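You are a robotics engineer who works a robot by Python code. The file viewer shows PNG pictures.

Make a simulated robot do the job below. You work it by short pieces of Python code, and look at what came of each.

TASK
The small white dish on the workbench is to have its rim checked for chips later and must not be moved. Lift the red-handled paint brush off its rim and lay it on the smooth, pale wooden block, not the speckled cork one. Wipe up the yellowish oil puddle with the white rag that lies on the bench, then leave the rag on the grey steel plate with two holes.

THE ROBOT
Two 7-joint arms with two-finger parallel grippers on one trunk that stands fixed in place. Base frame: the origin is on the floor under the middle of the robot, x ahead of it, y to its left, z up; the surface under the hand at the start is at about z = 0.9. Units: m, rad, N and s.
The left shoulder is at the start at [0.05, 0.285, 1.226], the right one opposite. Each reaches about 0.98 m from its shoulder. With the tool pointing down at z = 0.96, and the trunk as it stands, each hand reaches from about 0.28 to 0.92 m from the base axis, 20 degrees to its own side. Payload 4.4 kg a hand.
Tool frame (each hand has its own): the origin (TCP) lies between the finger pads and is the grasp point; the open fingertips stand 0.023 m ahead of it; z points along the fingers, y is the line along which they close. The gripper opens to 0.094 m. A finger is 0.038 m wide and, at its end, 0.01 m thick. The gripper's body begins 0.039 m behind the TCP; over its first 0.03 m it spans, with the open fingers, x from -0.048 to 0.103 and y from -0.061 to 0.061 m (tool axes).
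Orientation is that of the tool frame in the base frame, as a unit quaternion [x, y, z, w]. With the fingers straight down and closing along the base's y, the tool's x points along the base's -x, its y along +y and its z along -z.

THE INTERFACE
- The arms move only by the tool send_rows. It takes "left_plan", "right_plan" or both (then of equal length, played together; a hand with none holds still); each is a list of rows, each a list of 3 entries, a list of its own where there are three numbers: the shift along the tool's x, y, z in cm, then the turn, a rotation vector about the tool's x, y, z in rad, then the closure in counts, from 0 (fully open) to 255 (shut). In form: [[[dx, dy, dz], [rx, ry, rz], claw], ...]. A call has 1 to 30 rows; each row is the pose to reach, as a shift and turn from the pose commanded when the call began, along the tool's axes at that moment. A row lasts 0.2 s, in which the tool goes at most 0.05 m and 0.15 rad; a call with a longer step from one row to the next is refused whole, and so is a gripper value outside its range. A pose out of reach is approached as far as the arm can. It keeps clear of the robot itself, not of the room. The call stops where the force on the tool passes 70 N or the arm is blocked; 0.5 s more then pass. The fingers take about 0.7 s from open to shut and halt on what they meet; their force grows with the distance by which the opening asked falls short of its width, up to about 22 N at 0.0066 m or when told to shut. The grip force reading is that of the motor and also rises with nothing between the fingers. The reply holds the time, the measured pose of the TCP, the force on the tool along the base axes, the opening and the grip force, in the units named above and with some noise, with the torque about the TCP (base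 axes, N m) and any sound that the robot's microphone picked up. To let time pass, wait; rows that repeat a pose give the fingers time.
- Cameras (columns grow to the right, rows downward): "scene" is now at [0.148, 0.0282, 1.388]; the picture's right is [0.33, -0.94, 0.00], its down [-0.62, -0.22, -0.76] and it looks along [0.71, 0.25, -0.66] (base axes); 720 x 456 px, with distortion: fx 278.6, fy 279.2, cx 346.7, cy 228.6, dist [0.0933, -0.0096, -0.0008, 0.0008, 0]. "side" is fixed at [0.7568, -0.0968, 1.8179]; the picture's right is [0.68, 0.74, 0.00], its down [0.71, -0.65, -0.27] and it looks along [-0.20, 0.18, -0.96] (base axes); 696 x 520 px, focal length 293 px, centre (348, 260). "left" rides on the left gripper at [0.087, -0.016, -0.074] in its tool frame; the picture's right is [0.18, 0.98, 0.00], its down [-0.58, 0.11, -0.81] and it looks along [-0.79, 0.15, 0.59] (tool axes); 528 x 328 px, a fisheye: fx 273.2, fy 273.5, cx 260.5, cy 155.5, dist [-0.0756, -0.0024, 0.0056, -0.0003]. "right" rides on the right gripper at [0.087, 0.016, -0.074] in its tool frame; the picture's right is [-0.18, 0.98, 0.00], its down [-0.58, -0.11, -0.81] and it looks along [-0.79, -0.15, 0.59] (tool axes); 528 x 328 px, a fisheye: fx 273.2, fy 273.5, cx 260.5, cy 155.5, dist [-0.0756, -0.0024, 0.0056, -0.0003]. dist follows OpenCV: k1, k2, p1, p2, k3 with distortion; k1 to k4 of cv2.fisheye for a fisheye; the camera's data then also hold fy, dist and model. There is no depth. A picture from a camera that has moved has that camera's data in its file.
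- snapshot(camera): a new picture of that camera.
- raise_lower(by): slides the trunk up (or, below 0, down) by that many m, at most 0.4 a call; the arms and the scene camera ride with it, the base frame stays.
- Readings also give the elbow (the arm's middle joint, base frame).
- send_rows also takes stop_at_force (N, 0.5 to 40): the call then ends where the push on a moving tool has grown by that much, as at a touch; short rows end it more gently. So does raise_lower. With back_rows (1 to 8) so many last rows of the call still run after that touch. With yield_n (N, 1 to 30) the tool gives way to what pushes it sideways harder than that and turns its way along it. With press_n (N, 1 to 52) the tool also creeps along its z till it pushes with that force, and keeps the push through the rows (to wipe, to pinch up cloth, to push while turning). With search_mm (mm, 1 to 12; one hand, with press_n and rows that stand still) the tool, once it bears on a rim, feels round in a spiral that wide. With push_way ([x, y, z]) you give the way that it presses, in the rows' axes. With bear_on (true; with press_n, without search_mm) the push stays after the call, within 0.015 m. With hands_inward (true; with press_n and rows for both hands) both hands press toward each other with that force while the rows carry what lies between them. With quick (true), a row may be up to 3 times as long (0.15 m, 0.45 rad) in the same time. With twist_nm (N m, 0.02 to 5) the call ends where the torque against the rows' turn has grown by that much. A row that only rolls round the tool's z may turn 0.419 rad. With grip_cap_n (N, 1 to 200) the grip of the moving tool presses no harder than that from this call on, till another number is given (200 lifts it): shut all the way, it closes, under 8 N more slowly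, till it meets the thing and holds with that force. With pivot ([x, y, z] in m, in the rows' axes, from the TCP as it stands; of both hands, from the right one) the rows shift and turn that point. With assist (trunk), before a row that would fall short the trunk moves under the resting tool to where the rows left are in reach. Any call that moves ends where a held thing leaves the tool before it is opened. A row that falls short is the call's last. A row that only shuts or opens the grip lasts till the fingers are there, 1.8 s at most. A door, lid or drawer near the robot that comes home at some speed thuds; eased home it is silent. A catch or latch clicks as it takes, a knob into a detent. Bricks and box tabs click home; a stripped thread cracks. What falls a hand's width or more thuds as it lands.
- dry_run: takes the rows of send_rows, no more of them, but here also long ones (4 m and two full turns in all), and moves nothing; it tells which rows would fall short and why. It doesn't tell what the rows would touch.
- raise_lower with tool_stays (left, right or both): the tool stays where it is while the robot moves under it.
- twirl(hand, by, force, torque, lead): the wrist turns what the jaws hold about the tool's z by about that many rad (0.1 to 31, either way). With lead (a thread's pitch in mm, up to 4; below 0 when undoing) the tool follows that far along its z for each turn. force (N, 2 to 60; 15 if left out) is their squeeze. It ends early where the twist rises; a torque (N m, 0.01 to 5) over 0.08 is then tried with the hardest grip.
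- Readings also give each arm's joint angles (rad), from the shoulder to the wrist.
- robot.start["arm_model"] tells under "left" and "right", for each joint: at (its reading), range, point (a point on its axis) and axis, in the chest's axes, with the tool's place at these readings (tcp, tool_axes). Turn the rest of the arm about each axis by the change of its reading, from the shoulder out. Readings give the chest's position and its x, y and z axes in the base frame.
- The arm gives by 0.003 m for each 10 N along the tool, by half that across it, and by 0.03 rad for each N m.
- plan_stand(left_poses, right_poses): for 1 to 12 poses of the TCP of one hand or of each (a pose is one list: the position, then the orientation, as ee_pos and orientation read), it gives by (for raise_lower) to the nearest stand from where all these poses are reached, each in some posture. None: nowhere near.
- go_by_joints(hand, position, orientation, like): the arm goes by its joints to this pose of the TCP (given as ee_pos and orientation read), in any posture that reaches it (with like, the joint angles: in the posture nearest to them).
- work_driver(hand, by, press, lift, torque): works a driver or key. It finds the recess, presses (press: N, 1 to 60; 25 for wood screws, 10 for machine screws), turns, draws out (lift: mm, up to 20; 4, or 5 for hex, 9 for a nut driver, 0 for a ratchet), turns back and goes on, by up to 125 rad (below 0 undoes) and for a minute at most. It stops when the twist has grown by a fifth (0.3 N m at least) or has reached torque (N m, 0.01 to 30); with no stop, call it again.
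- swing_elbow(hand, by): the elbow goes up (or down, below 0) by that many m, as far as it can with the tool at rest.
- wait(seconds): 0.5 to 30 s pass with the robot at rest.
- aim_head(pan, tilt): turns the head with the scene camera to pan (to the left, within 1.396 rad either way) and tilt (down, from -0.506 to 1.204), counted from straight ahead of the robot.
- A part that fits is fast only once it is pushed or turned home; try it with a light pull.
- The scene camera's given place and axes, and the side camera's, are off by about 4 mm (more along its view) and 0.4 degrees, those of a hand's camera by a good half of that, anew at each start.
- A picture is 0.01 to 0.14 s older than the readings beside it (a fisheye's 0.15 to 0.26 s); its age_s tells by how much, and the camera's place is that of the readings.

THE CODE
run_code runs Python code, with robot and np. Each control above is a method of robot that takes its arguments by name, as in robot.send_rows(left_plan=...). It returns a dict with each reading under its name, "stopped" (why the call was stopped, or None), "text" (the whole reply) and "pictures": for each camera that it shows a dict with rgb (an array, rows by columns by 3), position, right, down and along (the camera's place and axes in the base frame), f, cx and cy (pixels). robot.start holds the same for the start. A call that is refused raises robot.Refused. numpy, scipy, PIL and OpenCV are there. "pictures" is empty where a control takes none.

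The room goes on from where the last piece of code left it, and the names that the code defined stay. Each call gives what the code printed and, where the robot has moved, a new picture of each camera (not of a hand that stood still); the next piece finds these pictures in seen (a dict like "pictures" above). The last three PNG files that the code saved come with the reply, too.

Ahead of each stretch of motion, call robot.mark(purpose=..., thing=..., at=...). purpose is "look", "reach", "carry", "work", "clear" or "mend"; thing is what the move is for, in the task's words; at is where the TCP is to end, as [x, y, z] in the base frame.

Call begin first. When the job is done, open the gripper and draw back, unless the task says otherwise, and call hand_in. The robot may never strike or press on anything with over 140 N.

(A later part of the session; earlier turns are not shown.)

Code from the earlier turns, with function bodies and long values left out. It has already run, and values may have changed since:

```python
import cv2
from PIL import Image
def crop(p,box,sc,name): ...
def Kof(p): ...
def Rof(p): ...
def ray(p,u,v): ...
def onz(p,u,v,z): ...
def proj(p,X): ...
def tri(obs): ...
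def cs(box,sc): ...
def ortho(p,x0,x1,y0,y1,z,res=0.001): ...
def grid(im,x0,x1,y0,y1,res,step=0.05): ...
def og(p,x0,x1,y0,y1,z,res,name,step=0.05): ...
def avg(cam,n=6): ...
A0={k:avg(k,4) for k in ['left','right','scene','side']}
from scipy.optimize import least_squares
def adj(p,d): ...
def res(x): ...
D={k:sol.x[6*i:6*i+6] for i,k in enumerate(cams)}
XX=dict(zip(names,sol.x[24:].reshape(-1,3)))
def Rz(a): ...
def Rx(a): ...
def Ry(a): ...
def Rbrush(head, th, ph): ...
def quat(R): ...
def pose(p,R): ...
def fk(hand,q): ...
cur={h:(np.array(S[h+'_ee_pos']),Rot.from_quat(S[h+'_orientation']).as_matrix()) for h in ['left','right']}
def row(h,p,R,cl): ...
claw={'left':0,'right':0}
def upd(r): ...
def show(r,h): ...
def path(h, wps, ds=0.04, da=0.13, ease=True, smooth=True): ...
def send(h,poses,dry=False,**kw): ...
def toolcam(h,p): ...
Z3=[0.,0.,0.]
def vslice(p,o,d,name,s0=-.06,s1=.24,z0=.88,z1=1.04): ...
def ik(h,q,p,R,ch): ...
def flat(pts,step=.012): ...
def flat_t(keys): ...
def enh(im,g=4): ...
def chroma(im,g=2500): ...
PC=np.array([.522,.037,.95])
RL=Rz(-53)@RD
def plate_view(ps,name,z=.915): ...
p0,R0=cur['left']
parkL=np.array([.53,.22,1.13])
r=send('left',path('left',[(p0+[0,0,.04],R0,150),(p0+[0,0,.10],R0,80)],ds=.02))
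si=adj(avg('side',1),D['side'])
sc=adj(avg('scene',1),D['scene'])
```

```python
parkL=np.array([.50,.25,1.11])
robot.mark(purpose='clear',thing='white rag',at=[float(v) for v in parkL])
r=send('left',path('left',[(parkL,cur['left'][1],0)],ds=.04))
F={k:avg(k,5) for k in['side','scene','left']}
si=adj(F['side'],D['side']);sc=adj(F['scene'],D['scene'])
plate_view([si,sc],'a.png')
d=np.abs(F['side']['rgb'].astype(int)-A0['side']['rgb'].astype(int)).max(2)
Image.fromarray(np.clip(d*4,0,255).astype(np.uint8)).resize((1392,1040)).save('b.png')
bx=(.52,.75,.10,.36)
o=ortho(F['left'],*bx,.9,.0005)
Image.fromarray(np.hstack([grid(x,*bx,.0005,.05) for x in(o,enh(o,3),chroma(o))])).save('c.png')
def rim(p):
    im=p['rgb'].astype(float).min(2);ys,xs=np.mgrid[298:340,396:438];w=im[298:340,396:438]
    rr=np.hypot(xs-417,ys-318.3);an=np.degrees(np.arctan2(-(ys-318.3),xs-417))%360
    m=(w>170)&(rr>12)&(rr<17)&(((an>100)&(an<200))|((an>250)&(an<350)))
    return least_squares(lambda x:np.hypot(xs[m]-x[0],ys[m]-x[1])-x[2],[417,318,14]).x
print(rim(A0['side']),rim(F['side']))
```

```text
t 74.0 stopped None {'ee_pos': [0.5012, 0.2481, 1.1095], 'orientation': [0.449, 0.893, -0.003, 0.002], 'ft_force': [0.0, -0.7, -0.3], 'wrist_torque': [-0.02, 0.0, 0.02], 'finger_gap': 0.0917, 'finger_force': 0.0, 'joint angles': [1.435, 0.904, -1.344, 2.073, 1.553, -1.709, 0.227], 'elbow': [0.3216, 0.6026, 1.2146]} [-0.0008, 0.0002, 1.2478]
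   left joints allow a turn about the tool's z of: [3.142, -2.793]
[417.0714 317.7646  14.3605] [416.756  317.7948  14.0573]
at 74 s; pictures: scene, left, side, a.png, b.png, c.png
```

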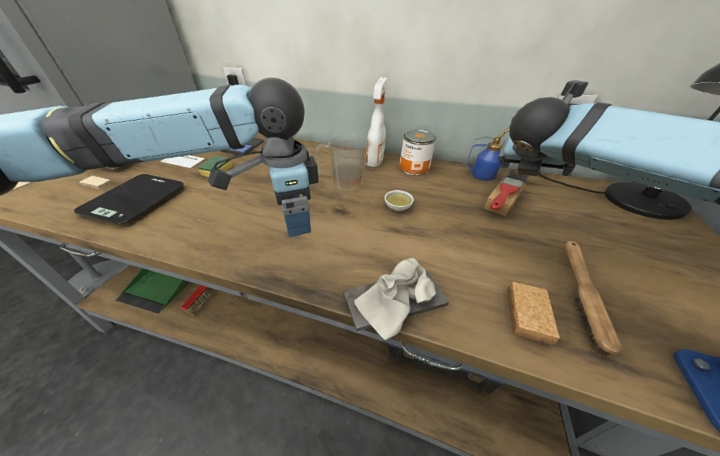

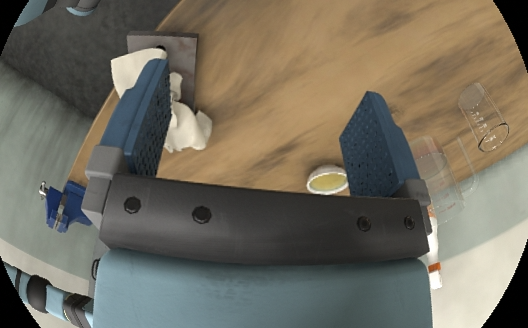

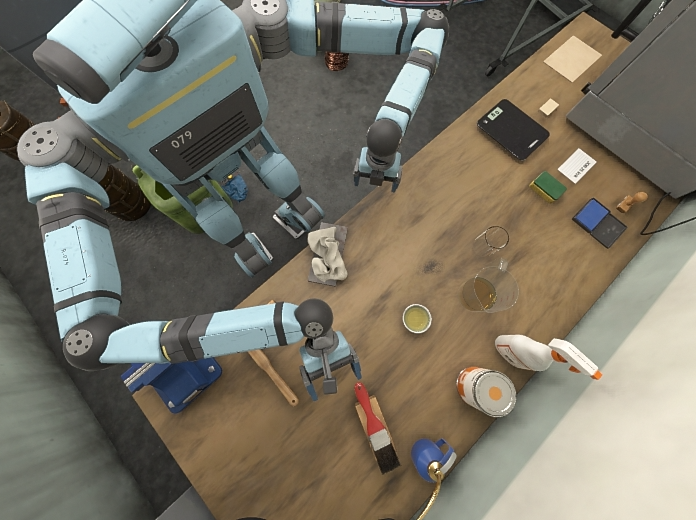

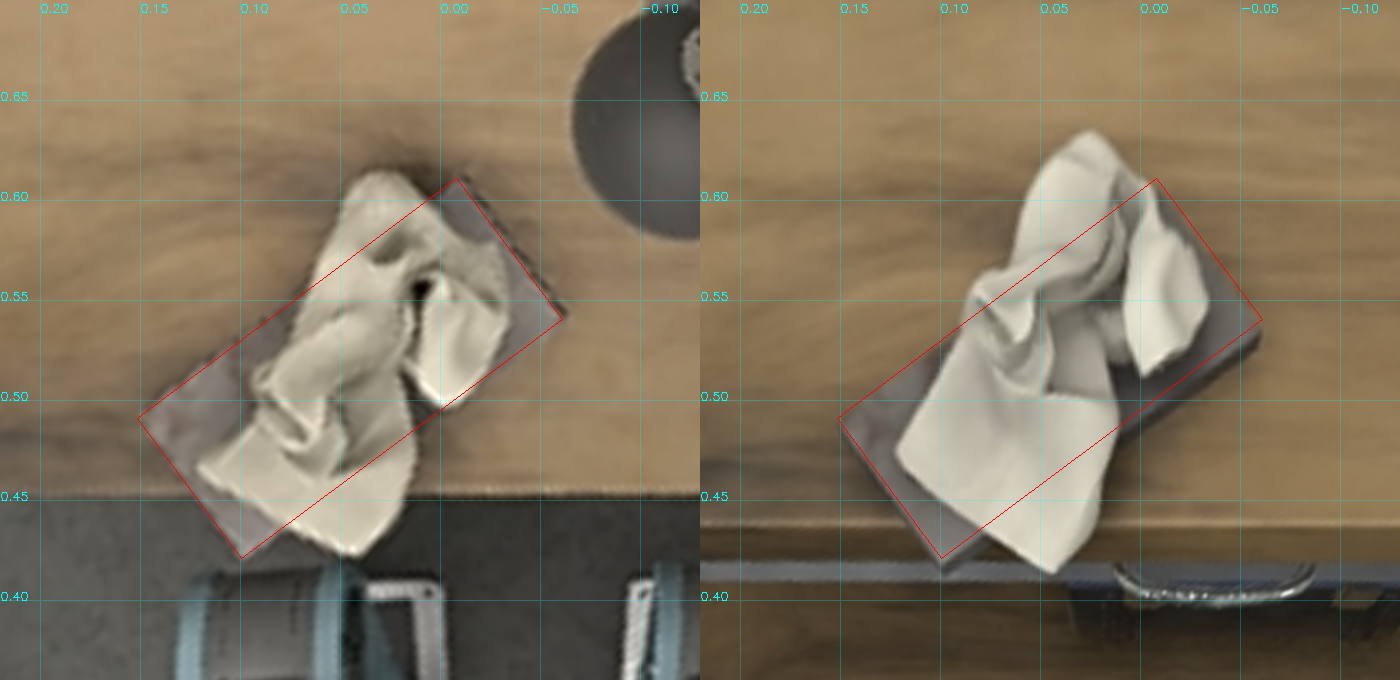

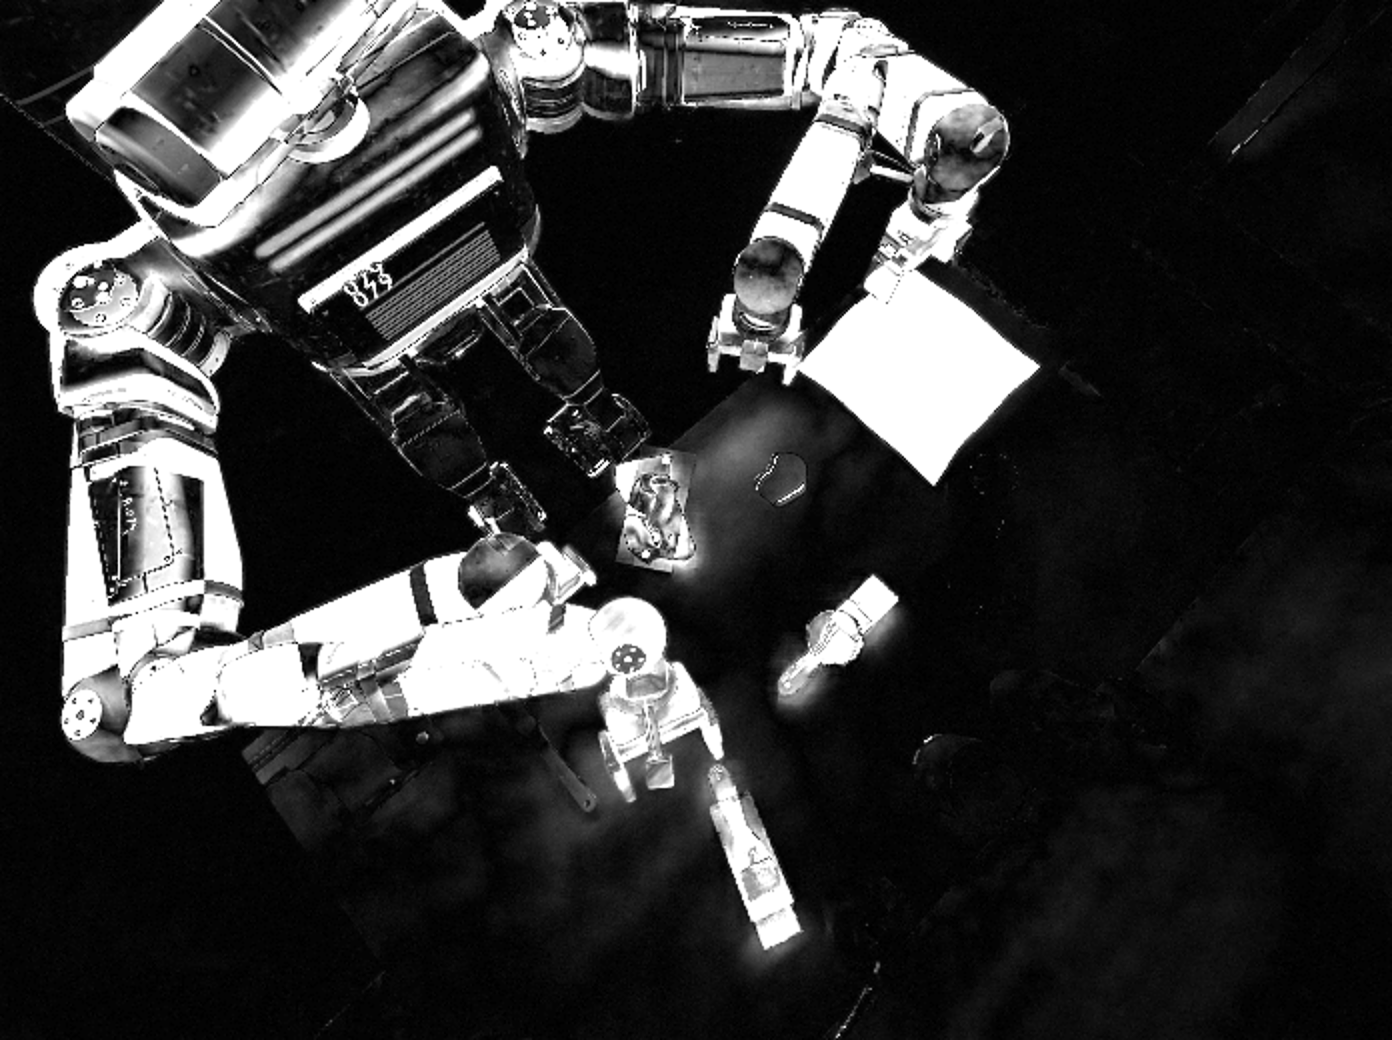

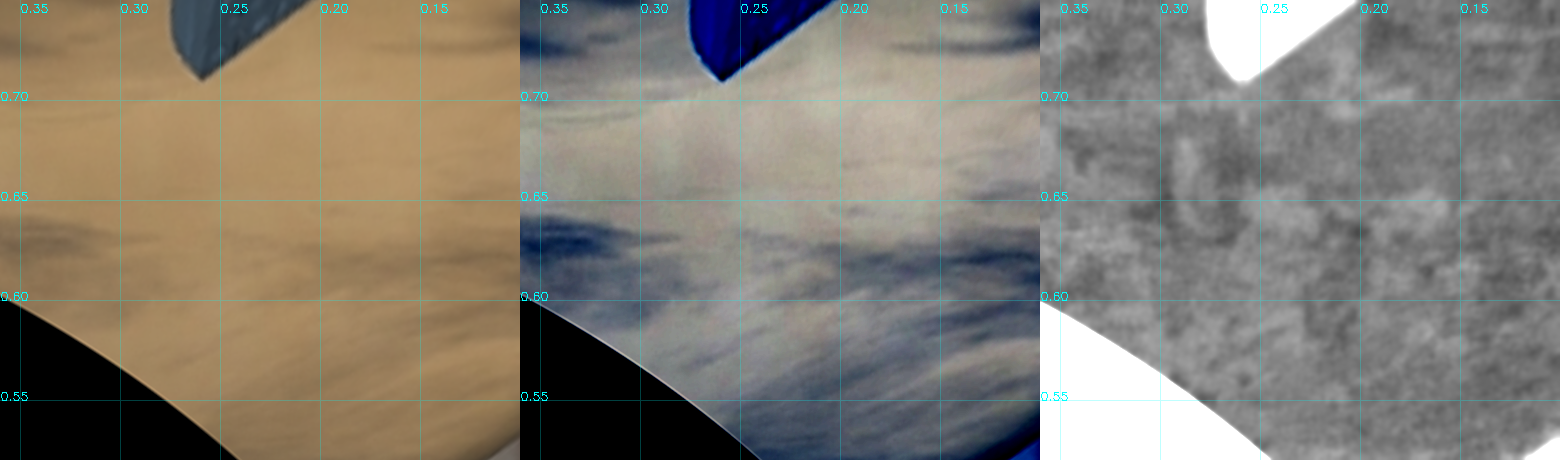

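Request:
hand_in()

```text
Handed in.
```

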